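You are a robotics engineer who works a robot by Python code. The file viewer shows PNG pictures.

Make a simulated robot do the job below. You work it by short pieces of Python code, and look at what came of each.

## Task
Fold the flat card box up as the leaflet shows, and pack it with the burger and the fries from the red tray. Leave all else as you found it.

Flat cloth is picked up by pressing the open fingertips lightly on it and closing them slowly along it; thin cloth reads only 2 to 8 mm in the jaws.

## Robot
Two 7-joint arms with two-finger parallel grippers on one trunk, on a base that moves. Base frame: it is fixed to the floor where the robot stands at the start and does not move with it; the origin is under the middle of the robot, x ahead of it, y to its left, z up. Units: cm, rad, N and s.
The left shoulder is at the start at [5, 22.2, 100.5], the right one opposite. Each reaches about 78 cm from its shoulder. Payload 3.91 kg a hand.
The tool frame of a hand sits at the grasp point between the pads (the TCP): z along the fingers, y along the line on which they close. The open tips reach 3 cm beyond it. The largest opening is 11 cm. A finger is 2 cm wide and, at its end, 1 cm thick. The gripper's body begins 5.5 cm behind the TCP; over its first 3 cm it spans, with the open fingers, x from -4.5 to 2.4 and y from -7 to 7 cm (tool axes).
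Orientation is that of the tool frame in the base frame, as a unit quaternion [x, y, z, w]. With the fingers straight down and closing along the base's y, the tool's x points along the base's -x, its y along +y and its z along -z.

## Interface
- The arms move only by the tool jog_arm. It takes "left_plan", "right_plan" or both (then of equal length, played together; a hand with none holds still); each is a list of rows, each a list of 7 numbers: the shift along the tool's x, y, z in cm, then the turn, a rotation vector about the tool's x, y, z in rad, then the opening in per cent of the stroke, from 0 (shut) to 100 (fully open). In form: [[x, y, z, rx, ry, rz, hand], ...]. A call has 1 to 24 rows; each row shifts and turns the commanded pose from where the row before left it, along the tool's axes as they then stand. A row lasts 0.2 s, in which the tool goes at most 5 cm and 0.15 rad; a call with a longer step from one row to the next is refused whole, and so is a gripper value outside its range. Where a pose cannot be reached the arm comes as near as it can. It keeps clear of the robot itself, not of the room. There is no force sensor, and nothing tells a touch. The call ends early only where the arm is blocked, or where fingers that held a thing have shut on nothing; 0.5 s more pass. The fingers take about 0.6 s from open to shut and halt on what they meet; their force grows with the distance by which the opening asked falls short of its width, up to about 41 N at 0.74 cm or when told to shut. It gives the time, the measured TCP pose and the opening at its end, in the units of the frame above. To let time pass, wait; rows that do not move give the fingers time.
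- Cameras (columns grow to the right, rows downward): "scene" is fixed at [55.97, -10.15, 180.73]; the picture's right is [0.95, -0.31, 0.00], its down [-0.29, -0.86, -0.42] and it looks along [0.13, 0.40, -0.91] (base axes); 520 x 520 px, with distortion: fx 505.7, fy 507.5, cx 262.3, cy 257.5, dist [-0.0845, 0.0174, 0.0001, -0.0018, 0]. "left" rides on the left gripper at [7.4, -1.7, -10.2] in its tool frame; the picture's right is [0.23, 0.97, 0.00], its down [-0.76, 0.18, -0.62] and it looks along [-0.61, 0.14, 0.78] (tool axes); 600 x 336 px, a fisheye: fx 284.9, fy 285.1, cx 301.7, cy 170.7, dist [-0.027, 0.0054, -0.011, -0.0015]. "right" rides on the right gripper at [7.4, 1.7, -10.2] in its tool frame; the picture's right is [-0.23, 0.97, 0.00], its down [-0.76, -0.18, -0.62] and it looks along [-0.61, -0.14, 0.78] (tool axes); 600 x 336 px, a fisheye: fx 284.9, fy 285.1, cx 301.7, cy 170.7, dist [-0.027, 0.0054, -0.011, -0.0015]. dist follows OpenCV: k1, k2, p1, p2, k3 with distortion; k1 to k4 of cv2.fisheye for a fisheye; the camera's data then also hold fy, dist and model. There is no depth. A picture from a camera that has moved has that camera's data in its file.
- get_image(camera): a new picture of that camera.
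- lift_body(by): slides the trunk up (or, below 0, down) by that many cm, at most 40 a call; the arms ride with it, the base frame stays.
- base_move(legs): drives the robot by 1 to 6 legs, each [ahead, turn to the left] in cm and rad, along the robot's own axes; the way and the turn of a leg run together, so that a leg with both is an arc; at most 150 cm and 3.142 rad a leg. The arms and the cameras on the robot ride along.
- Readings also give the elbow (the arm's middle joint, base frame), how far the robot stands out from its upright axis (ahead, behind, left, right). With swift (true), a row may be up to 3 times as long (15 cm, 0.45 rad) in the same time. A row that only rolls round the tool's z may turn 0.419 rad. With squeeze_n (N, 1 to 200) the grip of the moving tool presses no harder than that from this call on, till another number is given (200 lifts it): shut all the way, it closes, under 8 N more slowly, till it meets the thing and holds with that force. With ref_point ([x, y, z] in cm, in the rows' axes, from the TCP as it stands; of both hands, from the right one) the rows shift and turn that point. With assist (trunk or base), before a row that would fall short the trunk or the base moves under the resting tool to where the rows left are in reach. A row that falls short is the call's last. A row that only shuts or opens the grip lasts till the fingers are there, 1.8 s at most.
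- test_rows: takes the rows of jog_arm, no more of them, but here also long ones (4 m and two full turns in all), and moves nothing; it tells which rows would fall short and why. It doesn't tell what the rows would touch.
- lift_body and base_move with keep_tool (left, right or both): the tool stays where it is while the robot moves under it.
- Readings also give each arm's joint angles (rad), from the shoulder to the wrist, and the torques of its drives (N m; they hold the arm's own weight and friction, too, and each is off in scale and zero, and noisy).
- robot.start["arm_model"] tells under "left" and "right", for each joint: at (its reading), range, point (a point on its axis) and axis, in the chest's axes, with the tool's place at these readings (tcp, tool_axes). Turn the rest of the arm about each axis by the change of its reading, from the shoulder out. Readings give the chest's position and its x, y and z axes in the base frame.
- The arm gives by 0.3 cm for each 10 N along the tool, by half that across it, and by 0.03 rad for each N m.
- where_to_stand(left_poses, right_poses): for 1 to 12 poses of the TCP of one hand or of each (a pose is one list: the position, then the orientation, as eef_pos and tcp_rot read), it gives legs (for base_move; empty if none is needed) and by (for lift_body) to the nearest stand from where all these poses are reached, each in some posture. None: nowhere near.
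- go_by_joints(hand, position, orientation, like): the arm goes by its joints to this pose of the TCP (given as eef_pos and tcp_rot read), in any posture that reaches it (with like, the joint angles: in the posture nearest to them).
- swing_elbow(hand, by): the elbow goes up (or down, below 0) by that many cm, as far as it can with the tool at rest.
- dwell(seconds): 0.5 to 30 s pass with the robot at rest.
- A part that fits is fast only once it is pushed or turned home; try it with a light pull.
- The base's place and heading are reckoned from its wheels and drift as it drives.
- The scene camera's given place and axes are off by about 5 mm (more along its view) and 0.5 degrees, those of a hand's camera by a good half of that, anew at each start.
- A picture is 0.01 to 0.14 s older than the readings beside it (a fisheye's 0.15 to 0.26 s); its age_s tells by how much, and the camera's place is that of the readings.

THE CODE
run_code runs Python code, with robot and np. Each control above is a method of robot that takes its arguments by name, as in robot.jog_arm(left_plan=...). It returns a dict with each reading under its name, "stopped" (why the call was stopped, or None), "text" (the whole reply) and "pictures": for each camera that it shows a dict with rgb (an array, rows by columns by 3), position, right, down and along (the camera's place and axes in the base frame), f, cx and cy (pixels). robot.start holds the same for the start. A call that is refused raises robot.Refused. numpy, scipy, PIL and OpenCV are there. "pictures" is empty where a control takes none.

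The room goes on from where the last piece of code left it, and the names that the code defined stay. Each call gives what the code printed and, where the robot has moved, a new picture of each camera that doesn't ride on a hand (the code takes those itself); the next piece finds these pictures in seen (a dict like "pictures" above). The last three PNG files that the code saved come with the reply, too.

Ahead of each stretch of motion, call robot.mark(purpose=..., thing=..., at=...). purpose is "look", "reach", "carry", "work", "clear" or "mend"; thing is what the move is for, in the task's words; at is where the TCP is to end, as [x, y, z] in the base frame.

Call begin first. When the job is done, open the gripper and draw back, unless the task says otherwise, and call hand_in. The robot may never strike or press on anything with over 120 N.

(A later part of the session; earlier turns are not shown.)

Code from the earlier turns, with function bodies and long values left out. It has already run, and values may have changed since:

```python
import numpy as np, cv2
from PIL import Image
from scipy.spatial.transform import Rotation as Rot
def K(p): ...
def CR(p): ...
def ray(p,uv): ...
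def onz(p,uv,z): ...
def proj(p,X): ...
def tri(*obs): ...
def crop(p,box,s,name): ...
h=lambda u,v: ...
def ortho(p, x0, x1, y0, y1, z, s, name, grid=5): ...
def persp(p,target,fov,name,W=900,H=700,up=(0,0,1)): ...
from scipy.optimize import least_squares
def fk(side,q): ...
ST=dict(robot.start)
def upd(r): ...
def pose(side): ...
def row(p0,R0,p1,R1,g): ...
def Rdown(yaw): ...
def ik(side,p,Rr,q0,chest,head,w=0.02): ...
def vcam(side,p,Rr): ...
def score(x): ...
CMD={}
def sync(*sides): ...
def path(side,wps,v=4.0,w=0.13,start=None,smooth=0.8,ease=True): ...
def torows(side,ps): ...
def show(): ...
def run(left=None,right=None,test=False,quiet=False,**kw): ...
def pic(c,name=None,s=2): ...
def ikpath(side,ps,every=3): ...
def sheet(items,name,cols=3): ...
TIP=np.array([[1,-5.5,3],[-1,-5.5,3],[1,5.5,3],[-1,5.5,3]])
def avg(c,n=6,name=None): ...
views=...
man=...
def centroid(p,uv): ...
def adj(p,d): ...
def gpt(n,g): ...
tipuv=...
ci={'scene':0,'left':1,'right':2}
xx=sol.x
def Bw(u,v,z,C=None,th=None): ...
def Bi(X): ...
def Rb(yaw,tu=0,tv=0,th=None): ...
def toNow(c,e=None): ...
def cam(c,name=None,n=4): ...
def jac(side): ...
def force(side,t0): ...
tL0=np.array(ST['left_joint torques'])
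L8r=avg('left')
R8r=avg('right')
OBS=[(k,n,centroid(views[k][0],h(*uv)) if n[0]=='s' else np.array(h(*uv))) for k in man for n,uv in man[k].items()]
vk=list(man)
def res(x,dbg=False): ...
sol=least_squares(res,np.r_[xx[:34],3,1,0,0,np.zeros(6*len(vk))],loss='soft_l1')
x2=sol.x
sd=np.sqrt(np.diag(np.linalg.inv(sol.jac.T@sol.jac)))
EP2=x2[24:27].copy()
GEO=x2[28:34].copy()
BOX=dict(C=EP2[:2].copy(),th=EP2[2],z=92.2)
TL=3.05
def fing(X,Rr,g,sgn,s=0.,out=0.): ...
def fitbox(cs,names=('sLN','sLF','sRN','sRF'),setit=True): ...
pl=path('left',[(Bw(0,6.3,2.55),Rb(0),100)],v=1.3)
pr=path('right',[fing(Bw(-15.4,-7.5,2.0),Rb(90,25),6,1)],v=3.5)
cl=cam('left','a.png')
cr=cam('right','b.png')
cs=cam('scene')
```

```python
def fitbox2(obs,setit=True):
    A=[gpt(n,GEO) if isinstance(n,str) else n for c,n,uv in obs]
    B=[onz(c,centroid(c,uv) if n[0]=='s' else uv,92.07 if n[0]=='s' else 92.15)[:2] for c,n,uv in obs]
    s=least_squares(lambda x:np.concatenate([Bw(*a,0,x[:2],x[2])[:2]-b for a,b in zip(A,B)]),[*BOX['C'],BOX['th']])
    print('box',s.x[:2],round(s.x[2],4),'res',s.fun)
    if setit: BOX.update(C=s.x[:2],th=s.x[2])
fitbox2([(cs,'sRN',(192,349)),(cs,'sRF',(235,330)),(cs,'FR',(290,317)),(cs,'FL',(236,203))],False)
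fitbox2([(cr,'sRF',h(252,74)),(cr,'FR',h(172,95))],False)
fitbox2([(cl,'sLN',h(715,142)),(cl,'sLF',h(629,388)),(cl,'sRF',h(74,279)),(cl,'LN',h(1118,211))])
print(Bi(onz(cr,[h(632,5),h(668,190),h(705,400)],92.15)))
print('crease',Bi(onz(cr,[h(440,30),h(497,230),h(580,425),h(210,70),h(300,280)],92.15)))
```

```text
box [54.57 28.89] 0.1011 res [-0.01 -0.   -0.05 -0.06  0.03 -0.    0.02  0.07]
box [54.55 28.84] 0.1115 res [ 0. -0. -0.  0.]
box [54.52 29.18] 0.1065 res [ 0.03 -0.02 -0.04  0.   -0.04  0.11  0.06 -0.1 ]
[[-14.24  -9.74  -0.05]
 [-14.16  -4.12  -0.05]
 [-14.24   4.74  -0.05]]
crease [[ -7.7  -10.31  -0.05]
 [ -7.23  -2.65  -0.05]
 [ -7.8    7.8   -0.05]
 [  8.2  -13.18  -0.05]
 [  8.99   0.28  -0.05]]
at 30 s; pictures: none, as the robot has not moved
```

```python
BOX.update(C=np.array([54.55,29.05]),th=.106)
def wallpose(sg,phi,v,g=6,s=1.8,tilt=0.,Rw=6.5,hu=7.95):
    """sg=-1 near wall, +1 far wall; right hand, yaw 90"""
    a=np.radians(phi);Rr=Rb(90,-sg*tilt)
    if phi<=90: return fing(Bw(sg*(hu+Rw*np.cos(a)+.08*np.sin(a)),v,-.07+Rw*np.sin(a)),Rr,g,-sg,s)
    r=Rw-s
    return fing(Bw(sg*(hu+r*np.cos(a)+.08),v,-.07+r*np.sin(a)),Rr,g,-sg,0)
V=-4.3
wp=[fing(Bw(-15.2,V,-1.9),Rb(90,25),6,1)]
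ps=path('right',wp,v=2.0,ease=False)+[fing(Bw(-14.6,V,-.3),Rb(90,25),6,1,1.8)]
ps+=[wallpose(-1,f,V,tilt=np.interp(f,[20,80],[25,0])) for f in (3,9,17,26,36,46,56,66,76,86,96,105,112)]
ps+=[wallpose(-1,f,V) for f in (112,102,90)]+[fing(Bw(-9.6,V,4.6),Rb(90),6,1)]
pl=[(Bw(*Bi(pose('left')[0])[:2],2.3),CMD['left'][1],100)]
run(left=pl,right=ps,test=True)
robot.mark(purpose='work',thing='near long wall of the card box',at=ps[-1][0].tolist())
run(left=pl,right=ps)
cl=cam('left','a.png');cr=cam('right','b.png');cs=cam('scene')
```

```text
TEST 20 every row is in reach
left [53.04 38.59 95.06] err [ 0.03 -0.05  0.56] rot err [0.001, -0.01, -0.006] gap 10.94 q [ 1.73  0.48 -2.07  1.85  1.59 -1.13  1.35] tau [ 4.   -2.17  1.47  0.97  0.25  0.56 -0.2 ]
right [48.24 24.26 99.98] err [-0.2   0.18  0.13] rot err [-0.003, -0.0, -0.004] gap 6.03 q [ 2.03  0.25 -2.19  2.01  1.83 -0.96 -0.05] tau [10.78 -0.09  3.4  -1.67 -0.12 -0.09  0.06]
t 34.7 chest [13.56, 25.07, 122.87] base [13.56, 25.33, 0.095]
at 35 s; pictures: scene, a.png, b.png
```

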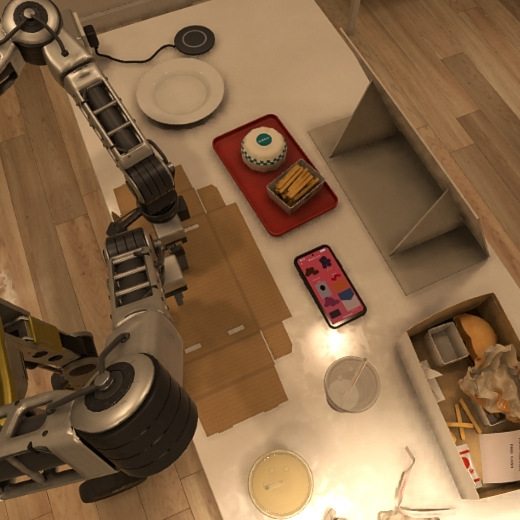

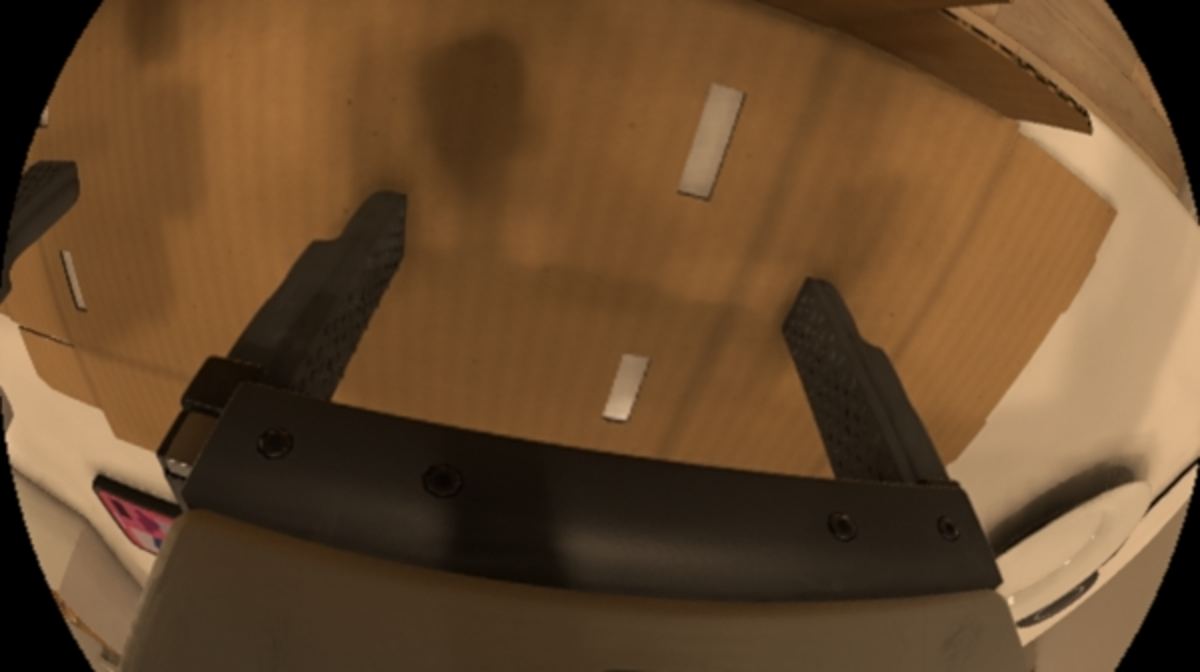

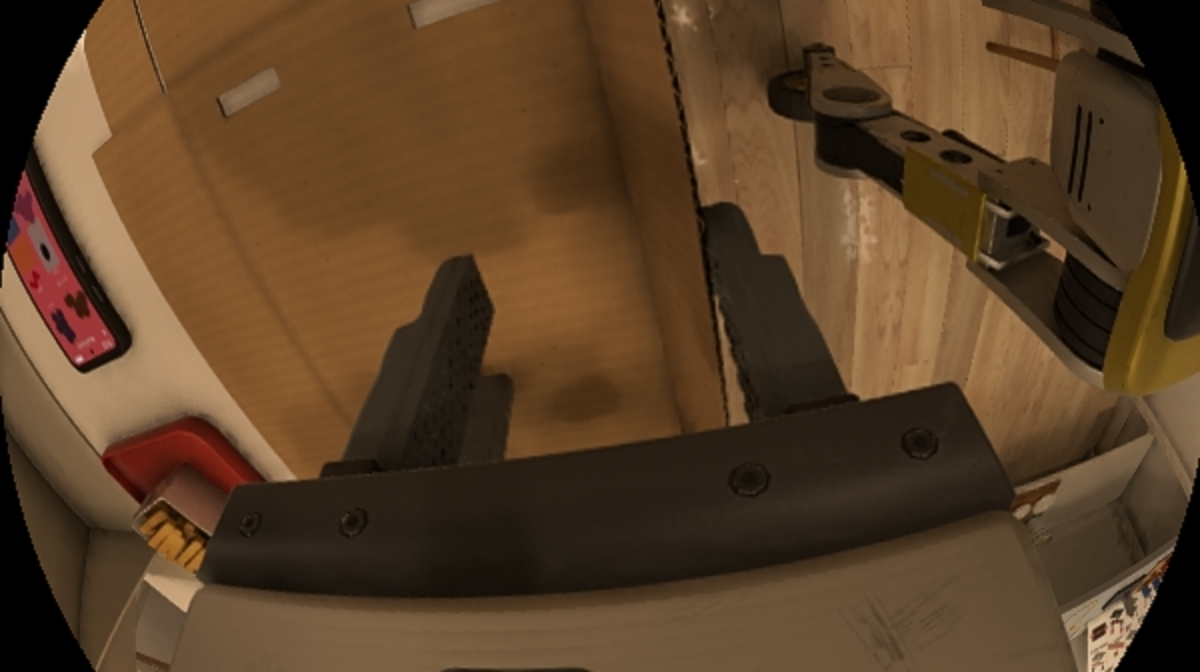

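```python
ANG=dict(N=0,F=0,NL=0,NR=0,FL=0,FR=0,L=0,R=0,lL=0,lR=0)
HB,HA,HH=7.95,13.25,6.45
def wallpt(k,r,v,A=None):
    A=A or ANG;sg=1 if k=='F' else -1;a=np.radians(A[k]);return np.array([sg*(HB+r*np.cos(a)),v,-.07+r*np.sin(a)])
def earpt(k,r,l,A=None):
    A=A or ANG;sg=1 if k[0]=='F' else -1;sv=1 if k[1]=='L' else -1;a=np.radians(A[k[0]]);e=np.radians(A[k])
    return wallpt(k[0],r,sv*13.14,A)+l*(np.cos(e)*np.array([0,sv,0])+np.sin(e)*np.array([-sg*np.sin(a),0,np.cos(a)]))
def endpt(k,u,r,l=0,A=None):
    A=A or ANG;sv=1 if k=='L' else -1;a=np.radians(A[k]);b=a+np.radians(A['l'+k])
    return np.array([u,sv*(HA+r*np.cos(a)+l*np.cos(b)),-.07+r*np.sin(a)+l*np.sin(b)])
def polys(A=None):
    o=[[(-HB,-HA,0),(HB,-HA,0),(HB,HA,0),(-HB,HA,0)]]
    for k in 'NF': o.append([wallpt(k,r,v,A) for r,v in ((0,-13.14),(HH,-13.14),(HH,13.14),(0,13.14))])
    for k in ('NL','NR','FL','FR'): o.append([earpt(k,r,l,A) for r,l in ((.3,0),(4.35,0),(4.35,4.5),(3.6,5.85),(.3,5.85))])
    for k in 'LR':
        o.append([endpt(k,u,r,0,A) for u,r in ((-7.9,0),(-7.9,6.6),(7.9,6.6),(7.9,0))]);o.append([endpt(k,u,6.6,l,A) for u,l in ((-7.75,0),(-7.38,6.63),(7.38,6.63),(7.75,0))])
    for su in (1,-1):
        for sv in (1,-1): o.append([(su*u,sv*v,0) for u,v in ((2.65,10.97),(5.7,10.97),(5.7,11.83),(2.65,11.83))])
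    return o
def over(c,name,A=None,s=2,box=None,gam=.8):
    im=cv2.resize(c['rgb'],None,fx=s,fy=s,interpolation=cv2.INTER_CUBIC);im=(255*(im/255)**gam).astype(np.uint8)
    for pl_ in polys(A):
        pl_=np.array(pl_,float)
        for a,b in zip(pl_,np.roll(pl_,-1,0)):
            n=max(2,int(np.linalg.norm(b-a)/(.5 if c['model']=='fisheye' else 1)))
            for u,v in proj(c,[Bw(*(a+(b-a)*t)) for t in np.linspace(0,1,n)]):
                if abs(u)<2000 and abs(v)<2000: cv2.circle(im,(int((u+.5)*s),int((v+.5)*s)),1,(0,255,255),-1)
    if box: im=im[box[1]*s:box[3]*s,box[0]*s:box[2]*s]
    Image.fromarray(im).save(name)
def wallang(c,k,uvs):
    out=[]
    for uv in uvs:
        d=ray(c,uv)[0];o=Bi(c['position']);d=Rot.from_euler('z',-BOX['th']).apply(d)
        f=lambda a:[np.cross(d[[0,2]],(wallpt(k,HH,0,{k:a[0]})-o)[[0,2]])]
        out.append(least_squares(f,[ANG[k] or 85]).x[0])
    return np.array(out)
import warnings;warnings.filterwarnings('ignore')
fitbox2([(cr,'sRF',h(249,92)),(cr,'FR',h(92,155))],False)
fitbox2([(cl,'sLN',h(711,141)),(cl,'sLF',h(626,388)),(cl,'sRF',h(74,279)),(cl,'LN',h(1117,211))],False)
a=wallang(cr,'N',[h(660,10),h(690,160),h(725,400)]);print(a);ANG['N']=a.mean()
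over(cr,'a.png');over(cl,'b.png')
p,Rr=pose('right');print('pad',Bi(p+Rr.apply([0,3,3])))
```

```text
box [54.73 28.89] 0.1141 res [ 0. -0. -0.  0.]
box [54.79 28.9 ] 0.1144 res [ 0.04 -0.   -0.07  0.   -0.06  0.16  0.09 -0.16]
[77.95 77.71 77.26]
pad [-9.79 -4.11  4.79]
at 35 s; pictures: a.png, b.png
```

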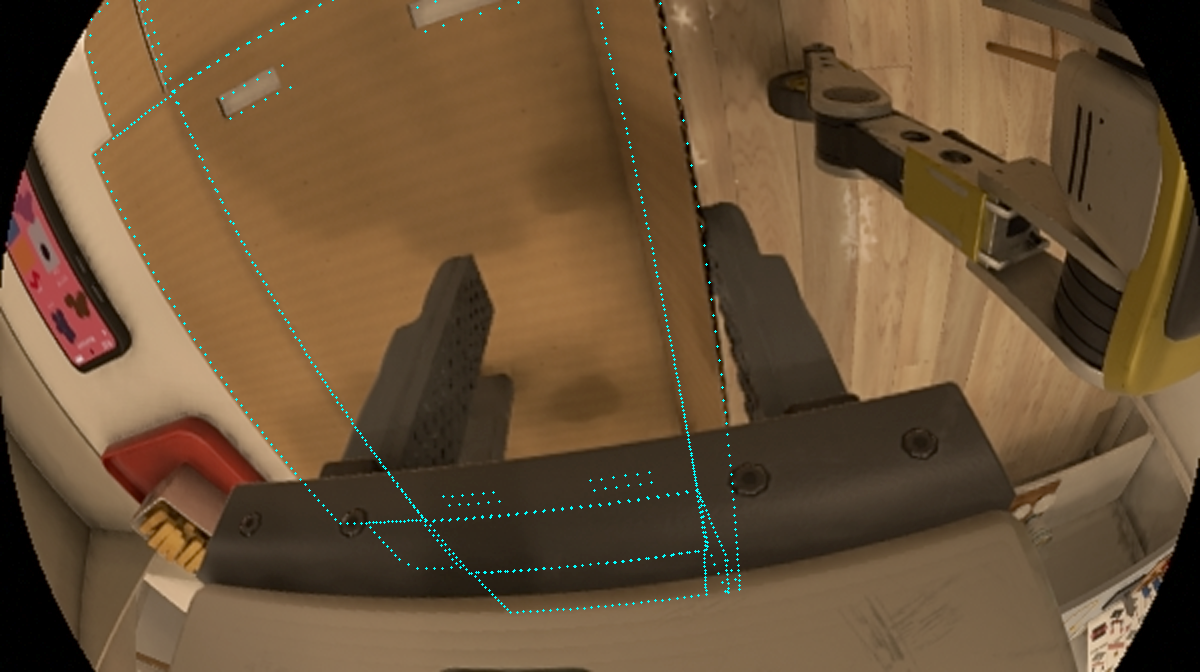

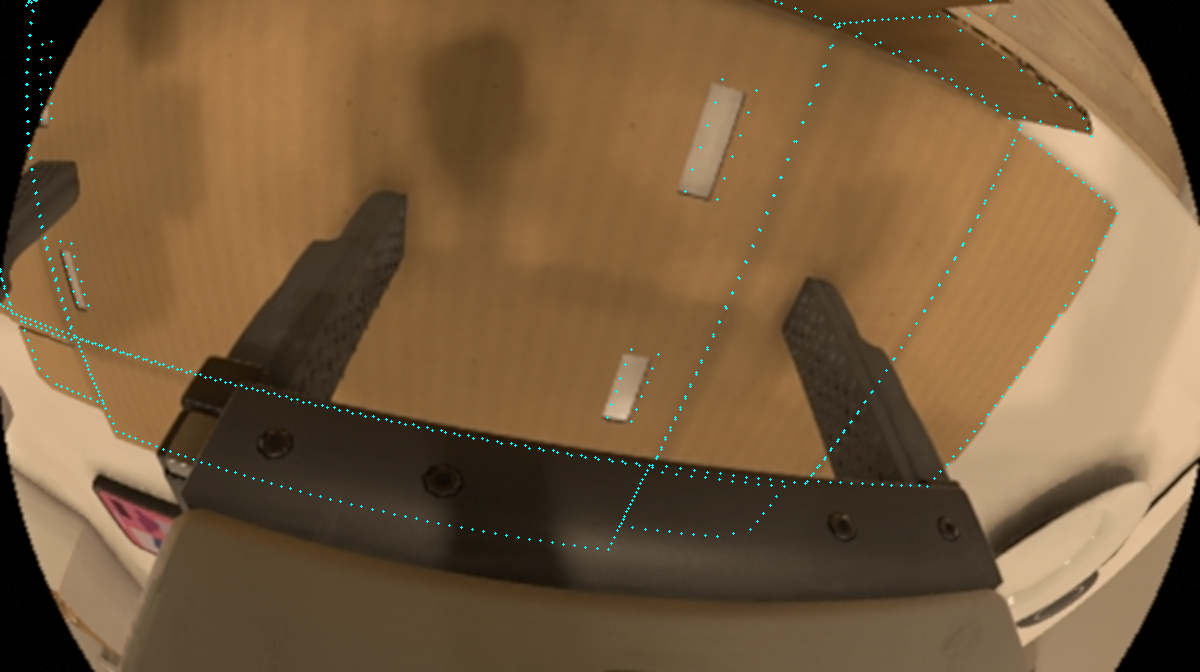

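```python
BOX.update(C=np.array([54.76,28.9]),th=.114)
CMD['right']=(CMD['right'][0]+[-.18,.2,.05],CMD['right'][1])
ps=[wallpose(-1,f,V) for f in (84,96,108,118,124,124,115,103,91)]+[fing(Bw(-8.9,V,5.2),Rb(90),6,1)]
run(right=ps)
cl=cam('left','a.png');cr=cam('right','b.png');cs=cam('scene')
```

```text
left [53.04 38.59 95.06] err [ 0.03 -0.05  0.56] rot err [0.001, -0.01, -0.006] gap 10.96 q [ 1.73  0.48 -2.07  1.85  1.59 -1.13  1.35] tau [ 4.07 -1.5   1.5   1.19  0.26  0.62 -0.23]
right [ 49.41  23.72 100.39] err [ 0.02 -0.24 -0.06] rot err [-0.0, 0.0, 0.004] gap 6.01 q [ 2.04  0.27 -2.19  1.98  1.85 -0.97 -0.11] tau [11.82  0.37  3.7  -1.41  0.03 -0.11  0.09]
t 37.1 chest [13.65, 25.04, 122.96] base [13.56, 25.33, 0.095]
at 37 s; pictures: scene, a.png, b.png
```

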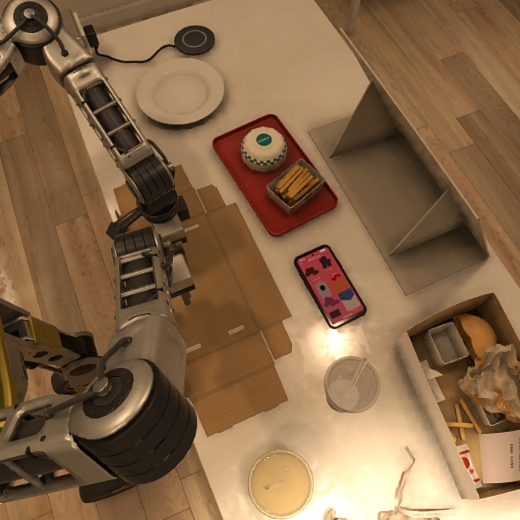

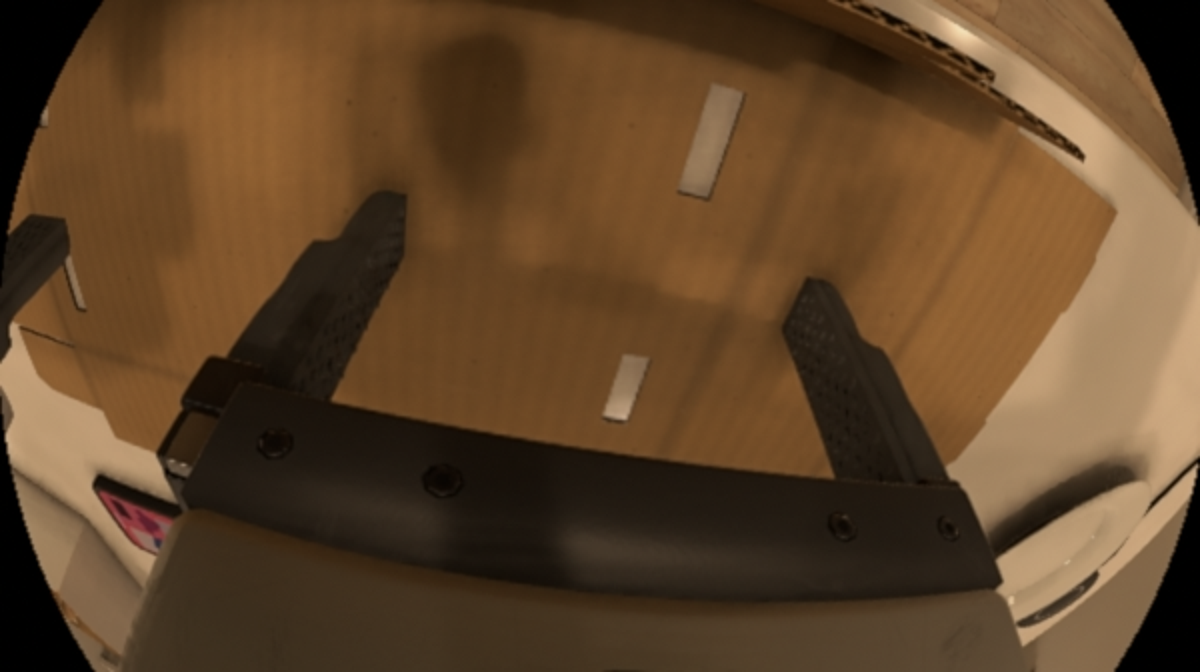

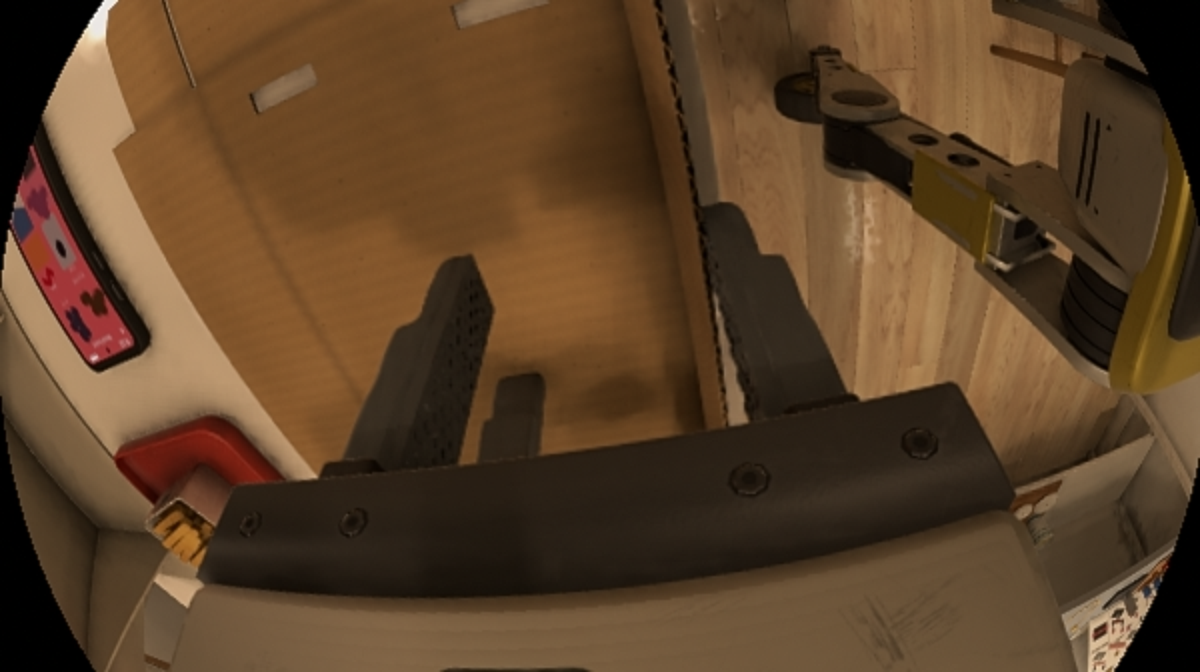

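```python
a=wallang(cr,'N',[h(660,10),h(689,160),h(724,400)]);print(a);ANG['N']=a.mean()
print(wallang(cl,'N',[h(870,12),h(985,75)]))
p,Rr=pose('right');print('pad',Bi(p+Rr.apply([0,3,3])), wallpt('N',HH,V))
print(proj(cr,[p+Rr.apply([x_,3,1.9]) for x_ in (1,-1)]))
sheet([(cr,(330,90,410,190),10)],'a.png',1)
```

```text
[84.64 84.75 84.72]
[86.66 86.84]
pad [-8.9  -4.53  5.19] [-8.55 -4.3   6.35]
[[357.34 111.4 ]
 [361.79 145.93]]
at 37 s; pictures: a.png
```

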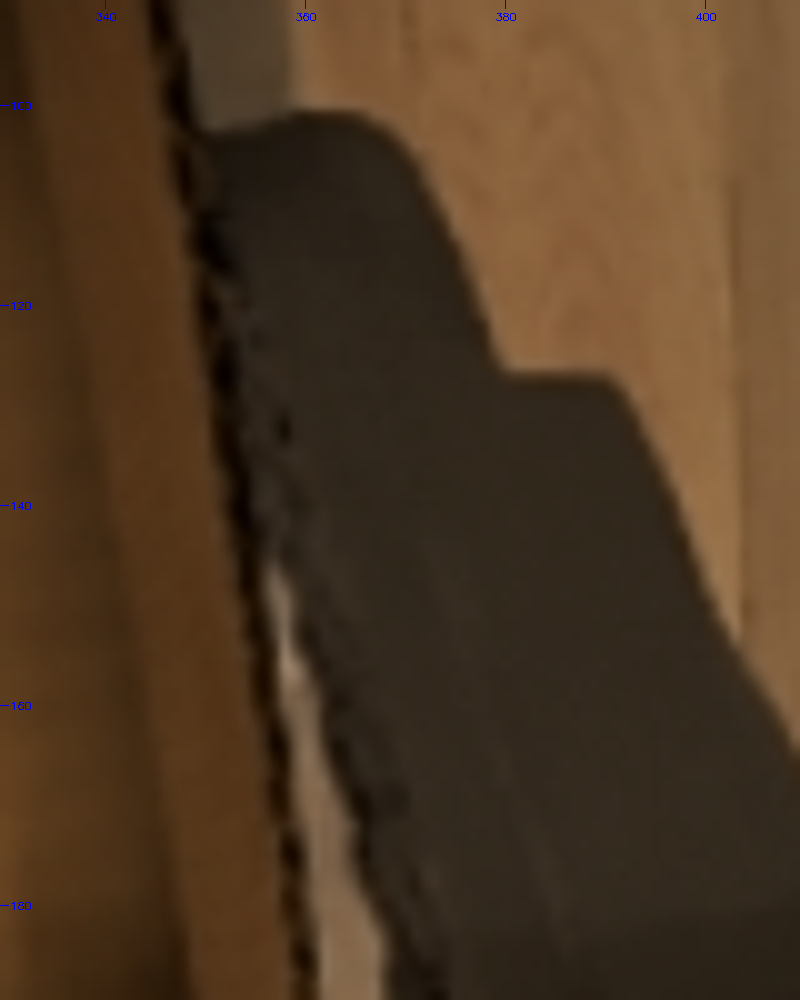

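```python
p,Rr=CMD['right']
run(right=[(p+[0,0,-.3],Rr,75),(p+[0,0,-.5],Rr,100)])
cl=cam('left','a.png');cr=cam('right','b.png')
```

```text
left [53.04 38.59 95.06] err [ 0.03 -0.05  0.56] rot err [0.001, -0.01, -0.006] gap 10.96 q [ 1.73  0.48 -2.07  1.85  1.59 -1.13  1.35] tau [ 4.07 -2.29  1.42  0.91  0.23  0.55 -0.19]
right [49.49 23.84 99.88] err [ 0.1  -0.12 -0.07] rot err [0.0, -0.003, 0.004] gap 11.0 q [ 2.03  0.26 -2.2   1.98  1.84 -0.96 -0.1 ] tau [11.8   0.73  3.48 -0.92 -0.03 -0.11  0.04]
t 38.0 chest [13.66, 25.04, 122.97] base [13.56, 25.33, 0.095]
at 38 s; pictures: scene, a.png, b.png
```

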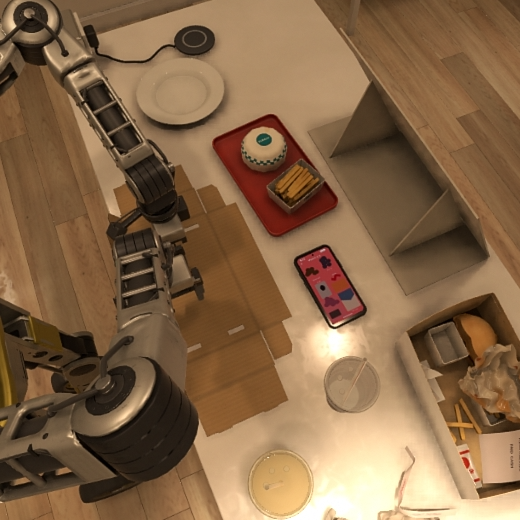

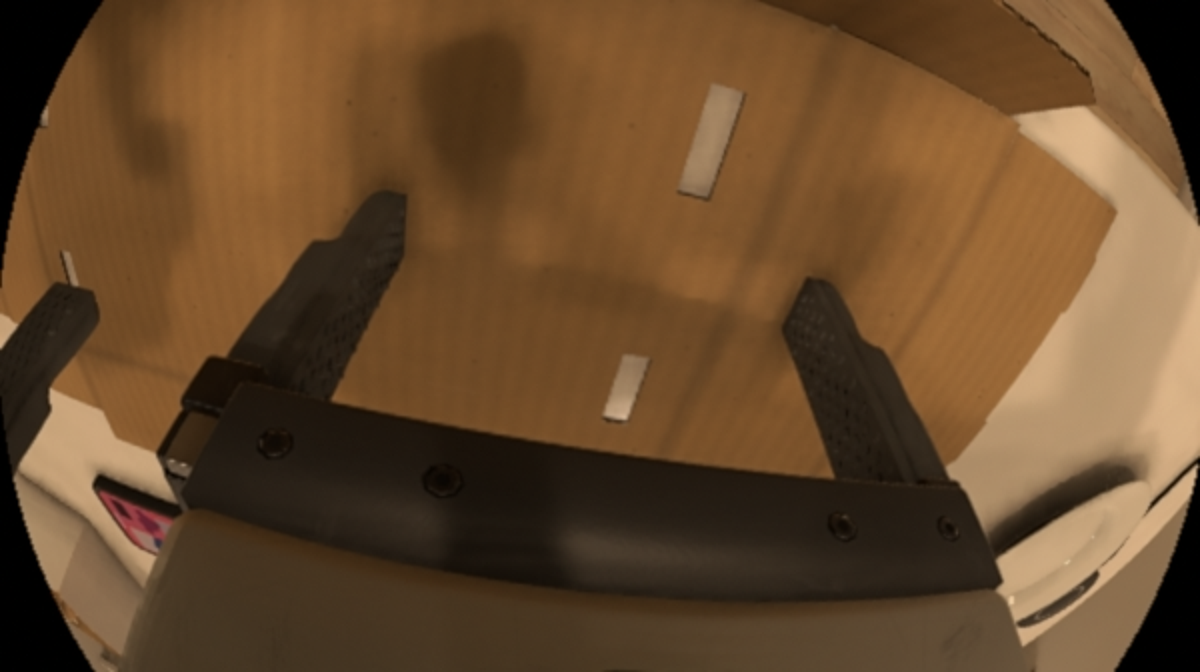

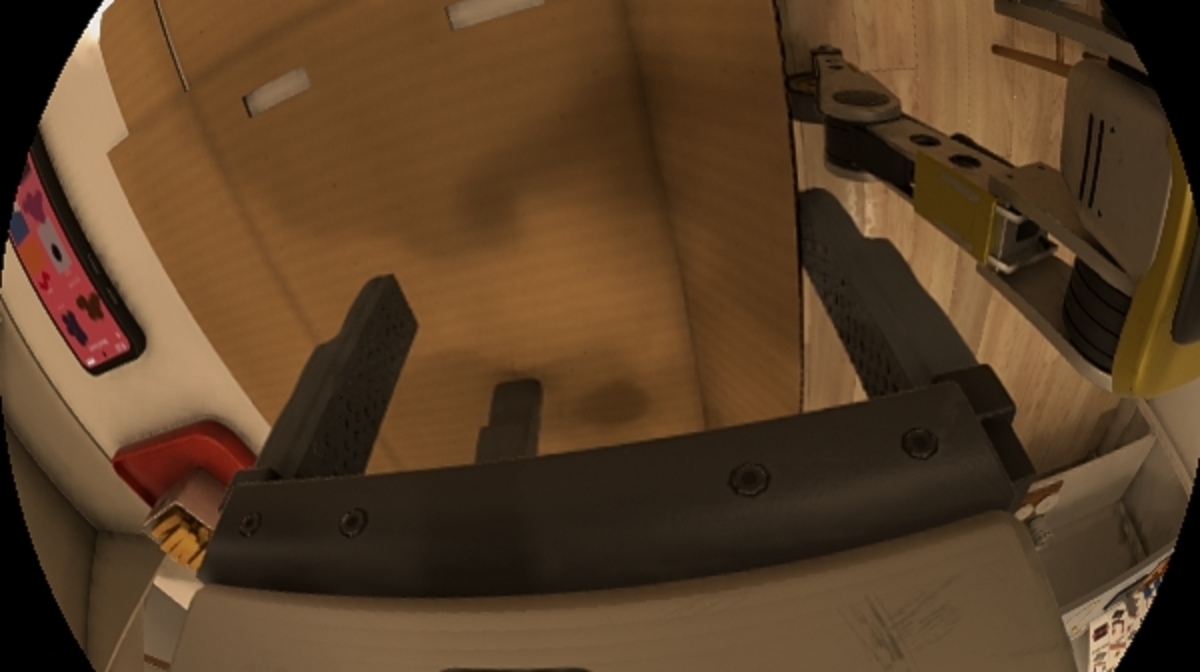

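```python
a=wallang(cr,'N',[h(777,10),h(793,160),h(802,380)]);print(a);ANG['N']=a.mean()
p,Rr=pose('right');print('pad',Bi(p+Rr.apply([0,5.5,3])), wallpt('N',HH,V))
print(proj(cr,[p+Rr.apply([x_,5.5,2.1]) for x_ in (1,-1)]))
sheet([(cr,(370,80,450,170),10)],'a.png',1)
over(cl,'b.png')
r=robot.get_image(camera='right');print(r.keys())
```

```text
[62.96 63.44 63.  ]
pad [-11.31  -4.4    4.68] [-10.86  -4.3    5.68]
[[406.34  99.73]
 [407.35 133.67]]
dict_keys(['stopped', 'text', 'taken', 'pictures'])
at 38 s; pictures: a.png, b.png
```

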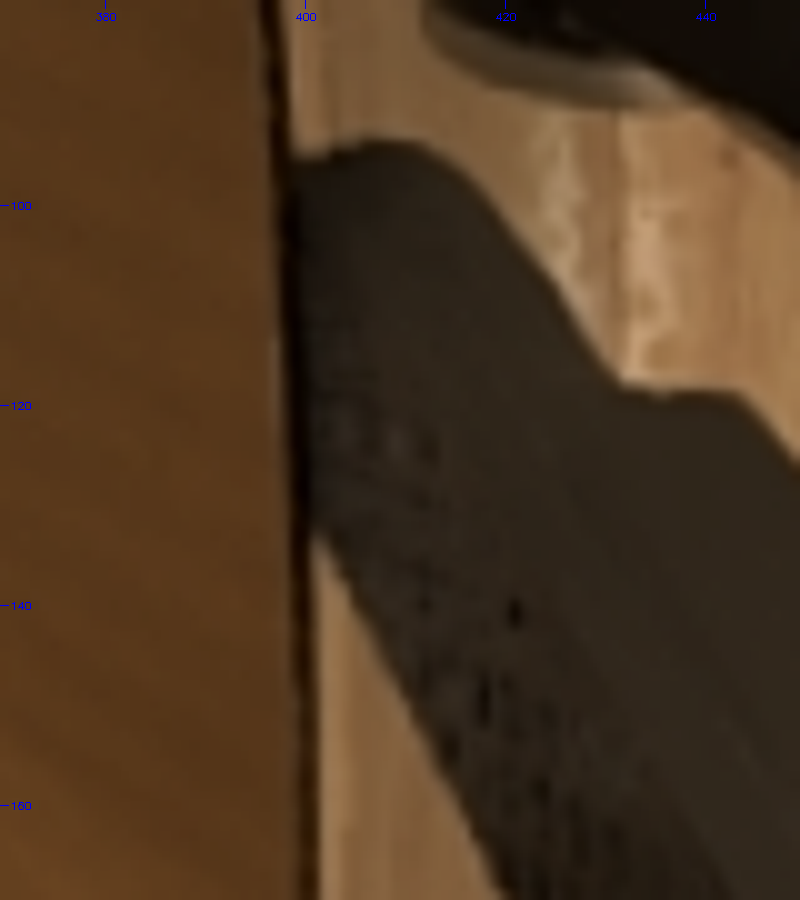

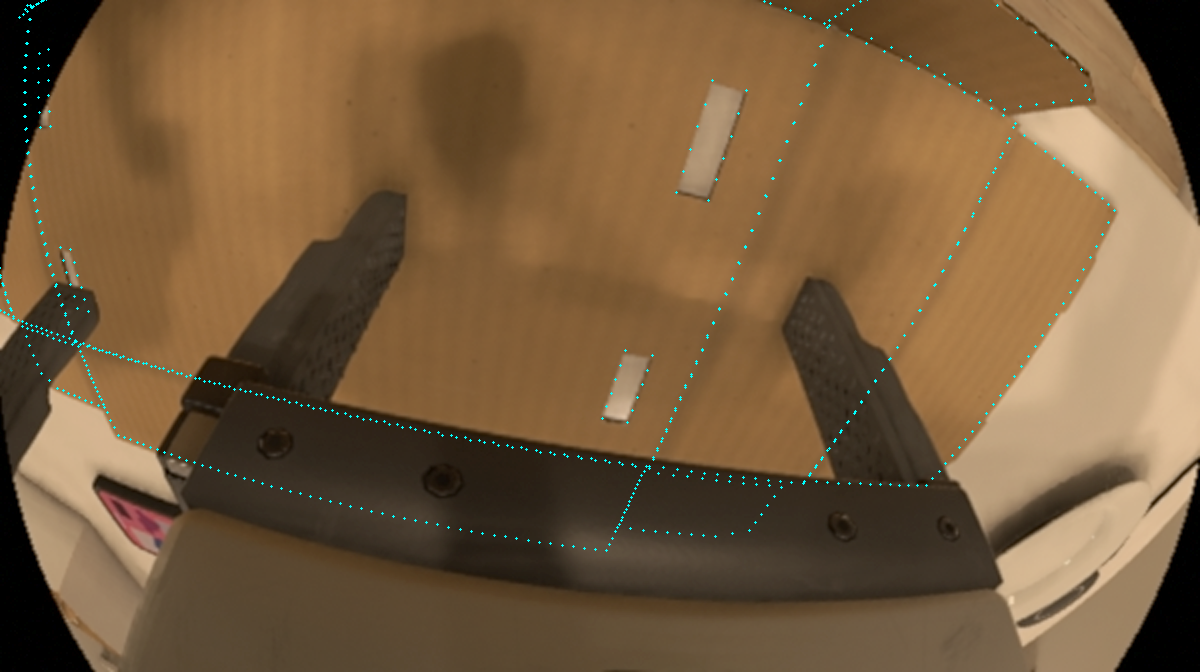

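```python
CMD['right']=(CMD['right'][0]+[.05,-.15,-.05],CMD['right'][1])
tR0=np.array(ST['right_joint torques'])
def wallpose2(sg,phi,v,g=11,r=4.9,off=.3):
    a=np.radians(phi)
    return fing(Bw(sg*(HB+r*np.cos(a)+off*np.sin(a)),v,-.07+r*np.sin(a)-off*np.cos(a)),Rb(90),g,-sg)
ps=[wallpose(-1,f,V,11,s=1.3,Rw=6.7) for f in (68,80)]+[wallpose2(-1,f,V) for f in (94,108,122,133,140)]
run(right=ps);F=force('right',tR0);print(F)
cr=cam('right','a.png')
if np.linalg.norm(F)<10:
    run(right=[wallpose2(-1,f,V) for f in (148,156,162)]);print(force('right',tR0))
cl=cam('left','c.png');cr=cam('right','b.png')
```

```text
left [53.04 38.58 95.06] err [ 0.03 -0.06  0.56] rot err [0.001, -0.01, -0.006] gap 10.96 q [ 1.74  0.48 -2.07  1.85  1.59 -1.13  1.34] tau [ 3.9  -1.82  1.46  1.03  0.24  0.65 -0.19]
right [56.43 24.59 98.57] err [ 0.08 -0.16  0.01] rot err [-0.004, -0.002, 0.004] gap 11.0 q [ 1.92  0.23 -2.19  1.69  1.91 -1.03 -0.34] tau [12.23 -0.42  3.52 -1.8  -0.21  0.23  0.03]
t 39.8 chest [13.65, 25.03, 122.95] base [13.56, 25.33, 0.095]
[ 2.21  2.78 -1.51]
left [53.03 38.58 95.06] err [ 0.02 -0.06  0.56] rot err [0.001, -0.012, -0.006] gap 10.96 q [ 1.73  0.48 -2.07  1.85  1.59 -1.13  1.34] tau [ 4.24 -1.75  1.54  1.79  0.56  0.48 -0.16]
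right [57.19 24.82 97.46] err [-0.16 -0.05  0.48] rot err [-0.025, -0.001, -0.001] gap 11.0 q [ 1.87  0.22 -2.18  1.62  1.92 -1.05 -0.39] tau [10.2  -1.13  2.22 -2.11 -0.81  1.12  0.22]
t 40.8 chest [13.53, 25.04, 122.85] base [13.56, 25.32, 0.095]
[ 5.43  5.64 -9.55]
at 41 s; pictures: scene, a.png, c.png, b.png
```

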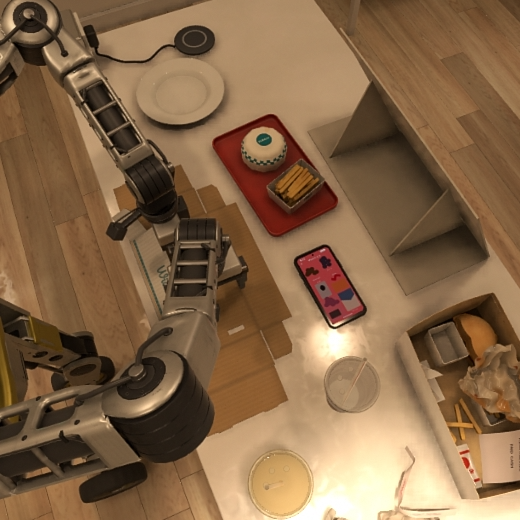

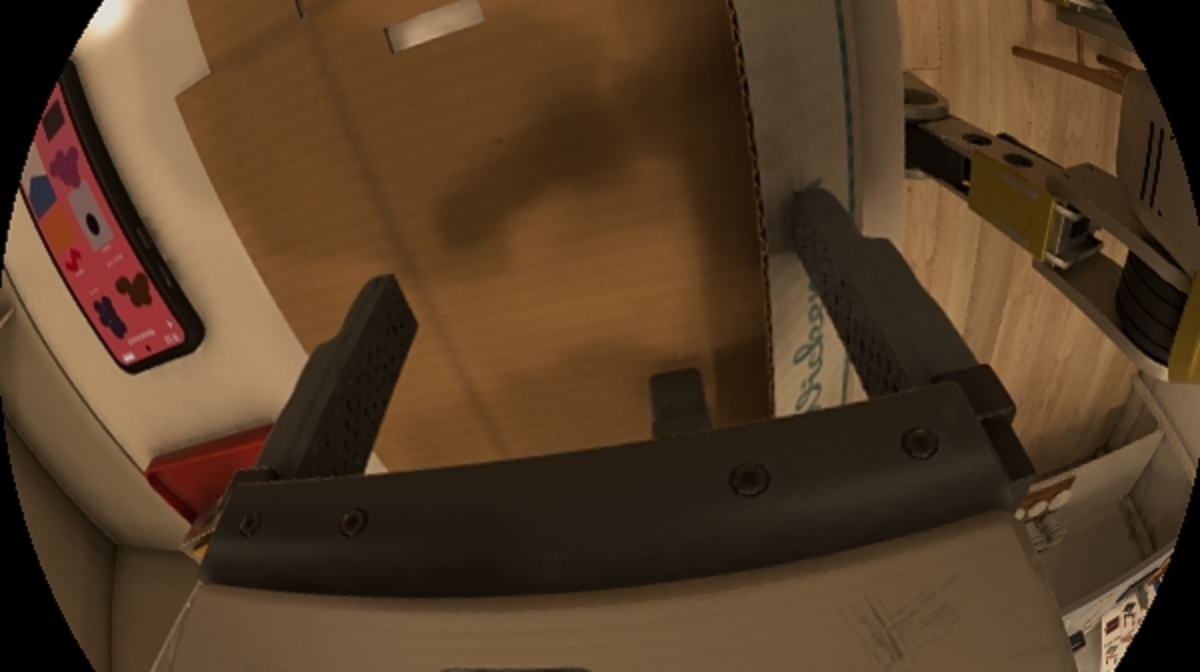

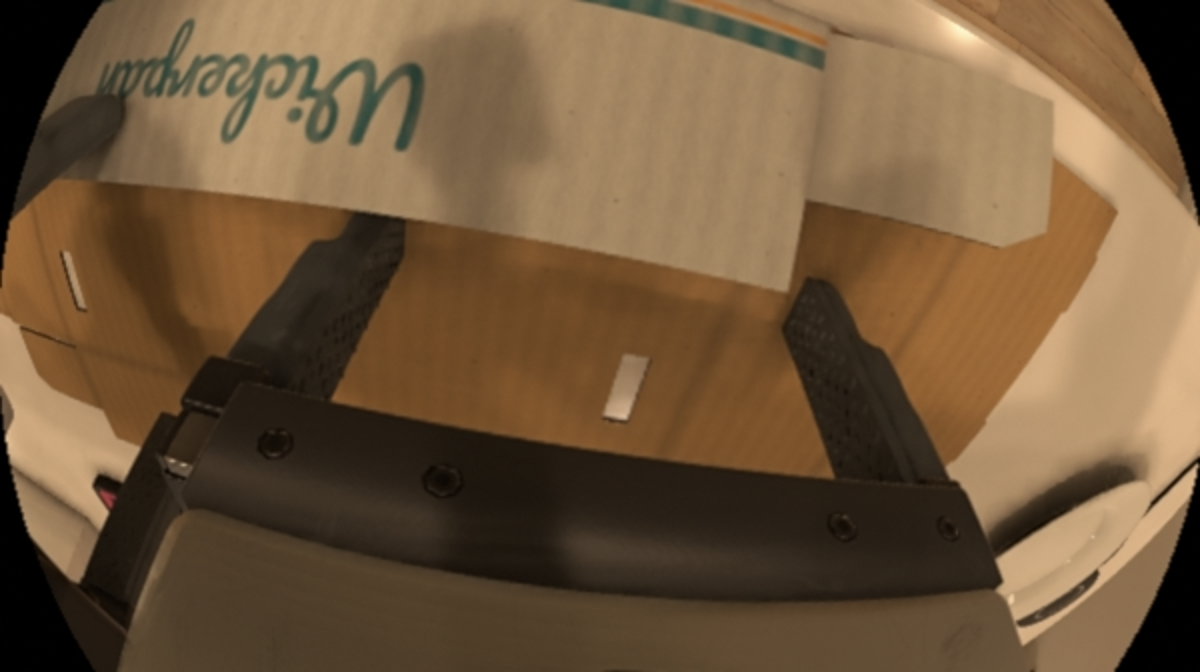

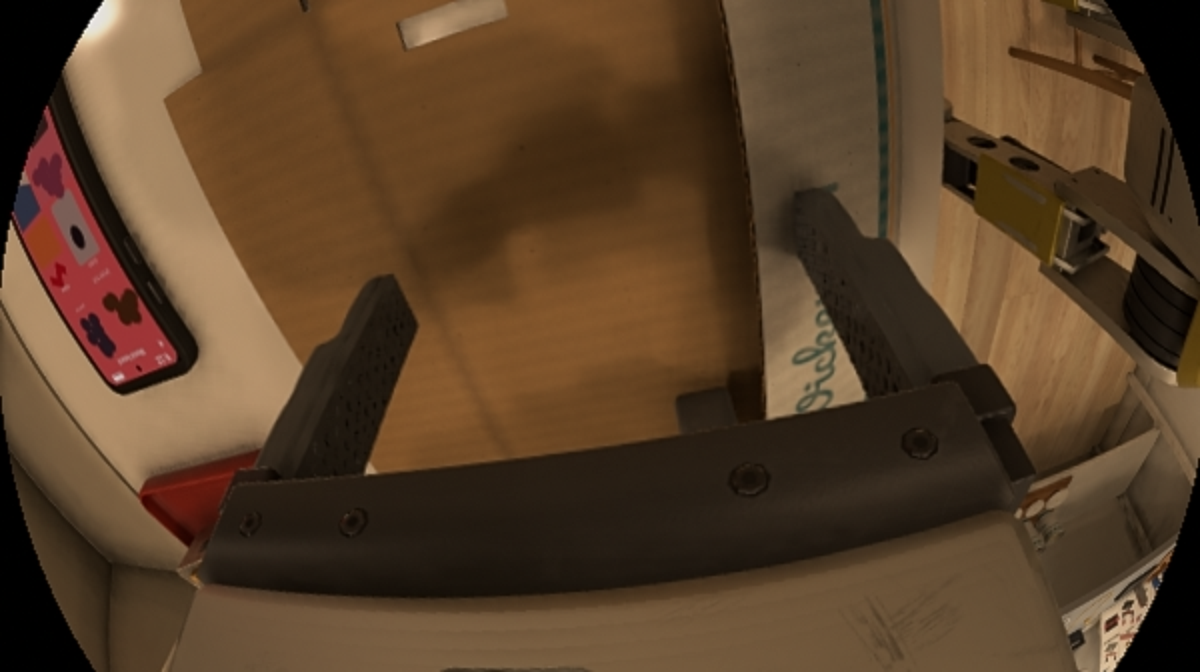

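```python
ANG['N']=155
print(wallang(cr,'N',[h(722,10),h(750,200),h(765,400)]), Bi(onz(cl,h(787,294),92.2+2.6)))
ps=[wallpose2(-1,f,V) for f in (152,140,125,110,95)]+[wallpose(-1,f,V,11,s=1.3,Rw=6.7) for f in (80,68)]
run(right=ps);print(force('right',tR0))
cl=cam('left','a.png');cr=cam('right','b.png')
```

```text
[153.61 153.31 152.98] [-2.11 13.64  2.6 ]
left [53.04 38.58 95.06] err [ 0.03 -0.06  0.56] rot err [0.001, -0.01, -0.006] gap 10.96 q [ 1.73  0.48 -2.07  1.85  1.59 -1.13  1.34] tau [ 4.32 -2.2   1.4   0.99  0.25  0.49 -0.16]
right [ 50.33  23.86 100.18] err [ 0.08 -0.2   0.09] rot err [-0.003, -0.0, 0.001] gap 11.0 q [ 2.03  0.26 -2.2   1.94  1.86 -0.98 -0.14] tau [12.07  0.7   3.78 -0.91  0.09 -0.1   0.02]
t 44.5 chest [13.62, 24.93, 123.03] base [13.56, 25.33, 0.095]
[-0.36  0.14  1.08]
at 44 s; pictures: scene, a.png, b.png
```

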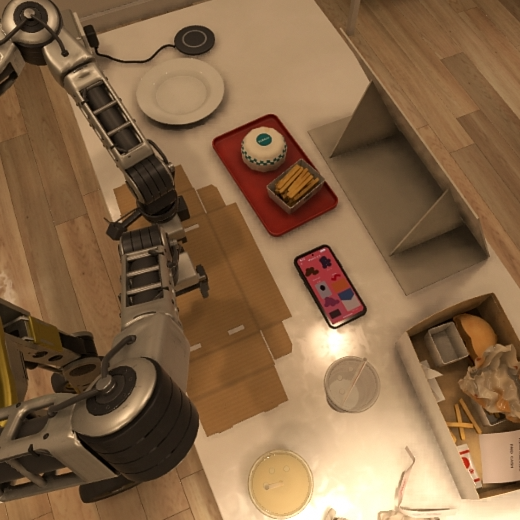

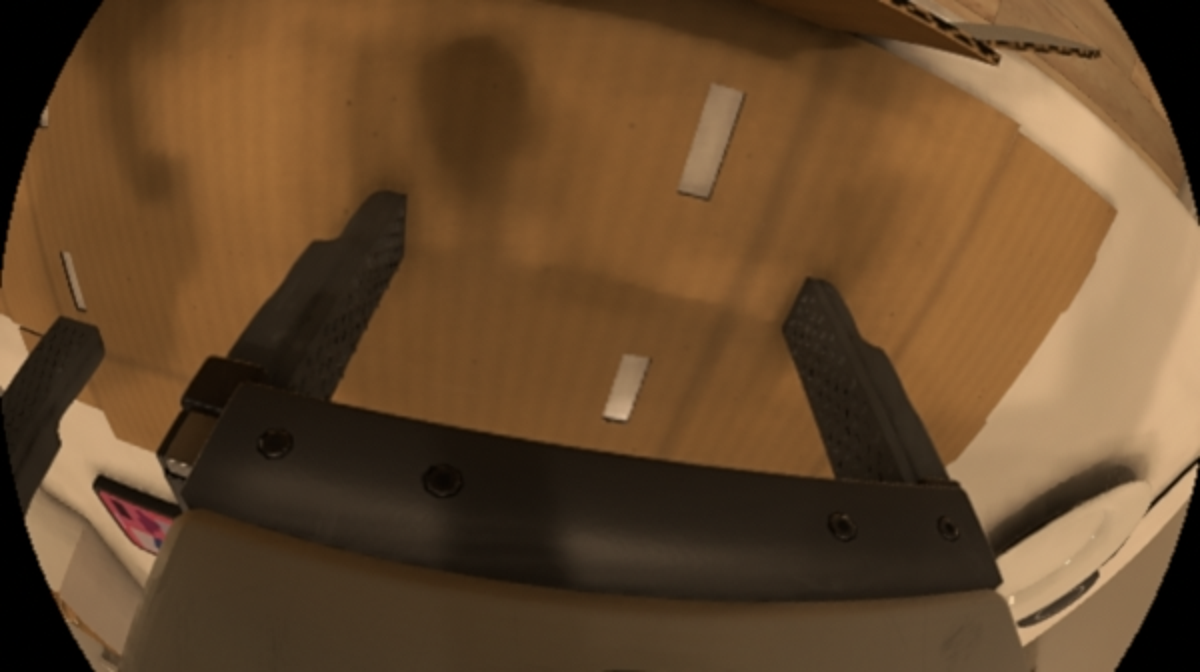

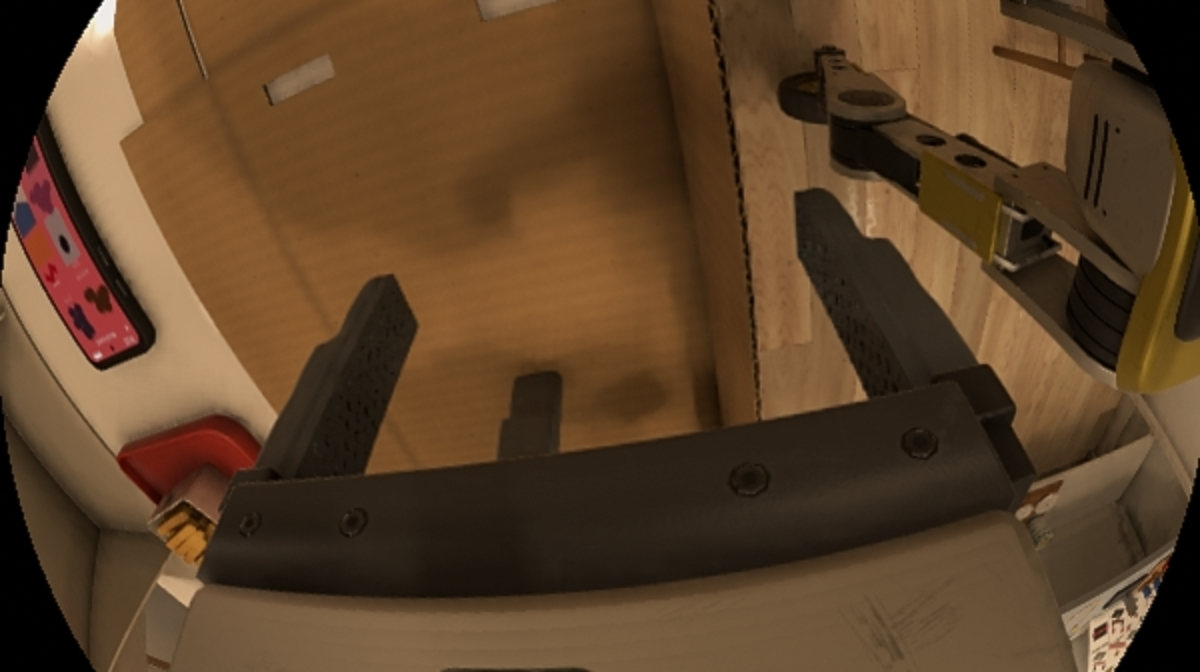

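```python
ANG['N']=85
a=wallang(cr,'N',[h(713,10),h(741,200),h(758,400)]);print(a);ANG['N']=a.mean()
def fitang(keys,obs):
    def f(x):
        A=dict(ANG);A.update(zip(keys,x));return np.concatenate([proj(c,Bw(*fn(A)))[0]-uv for c,fn,uv in obs])
    s=least_squares(f,[ANG[k] for k in keys]);ANG.update(zip(keys,s.x));print(dict(zip(keys,s.x.round(1))),s.fun)
ANG['NL']=-20
fitang(['NL'],[(cl,lambda A:earpt('NL',3.6,5.85,A),h(1098,55))])
over(cl,'a.png');over(cr,'b.png')
```

```text
[83.38 83.49 83.37]
{'NL': np.float64(-24.4)} [-1.45  0.08]
at 44 s; pictures: a.png, b.png
```

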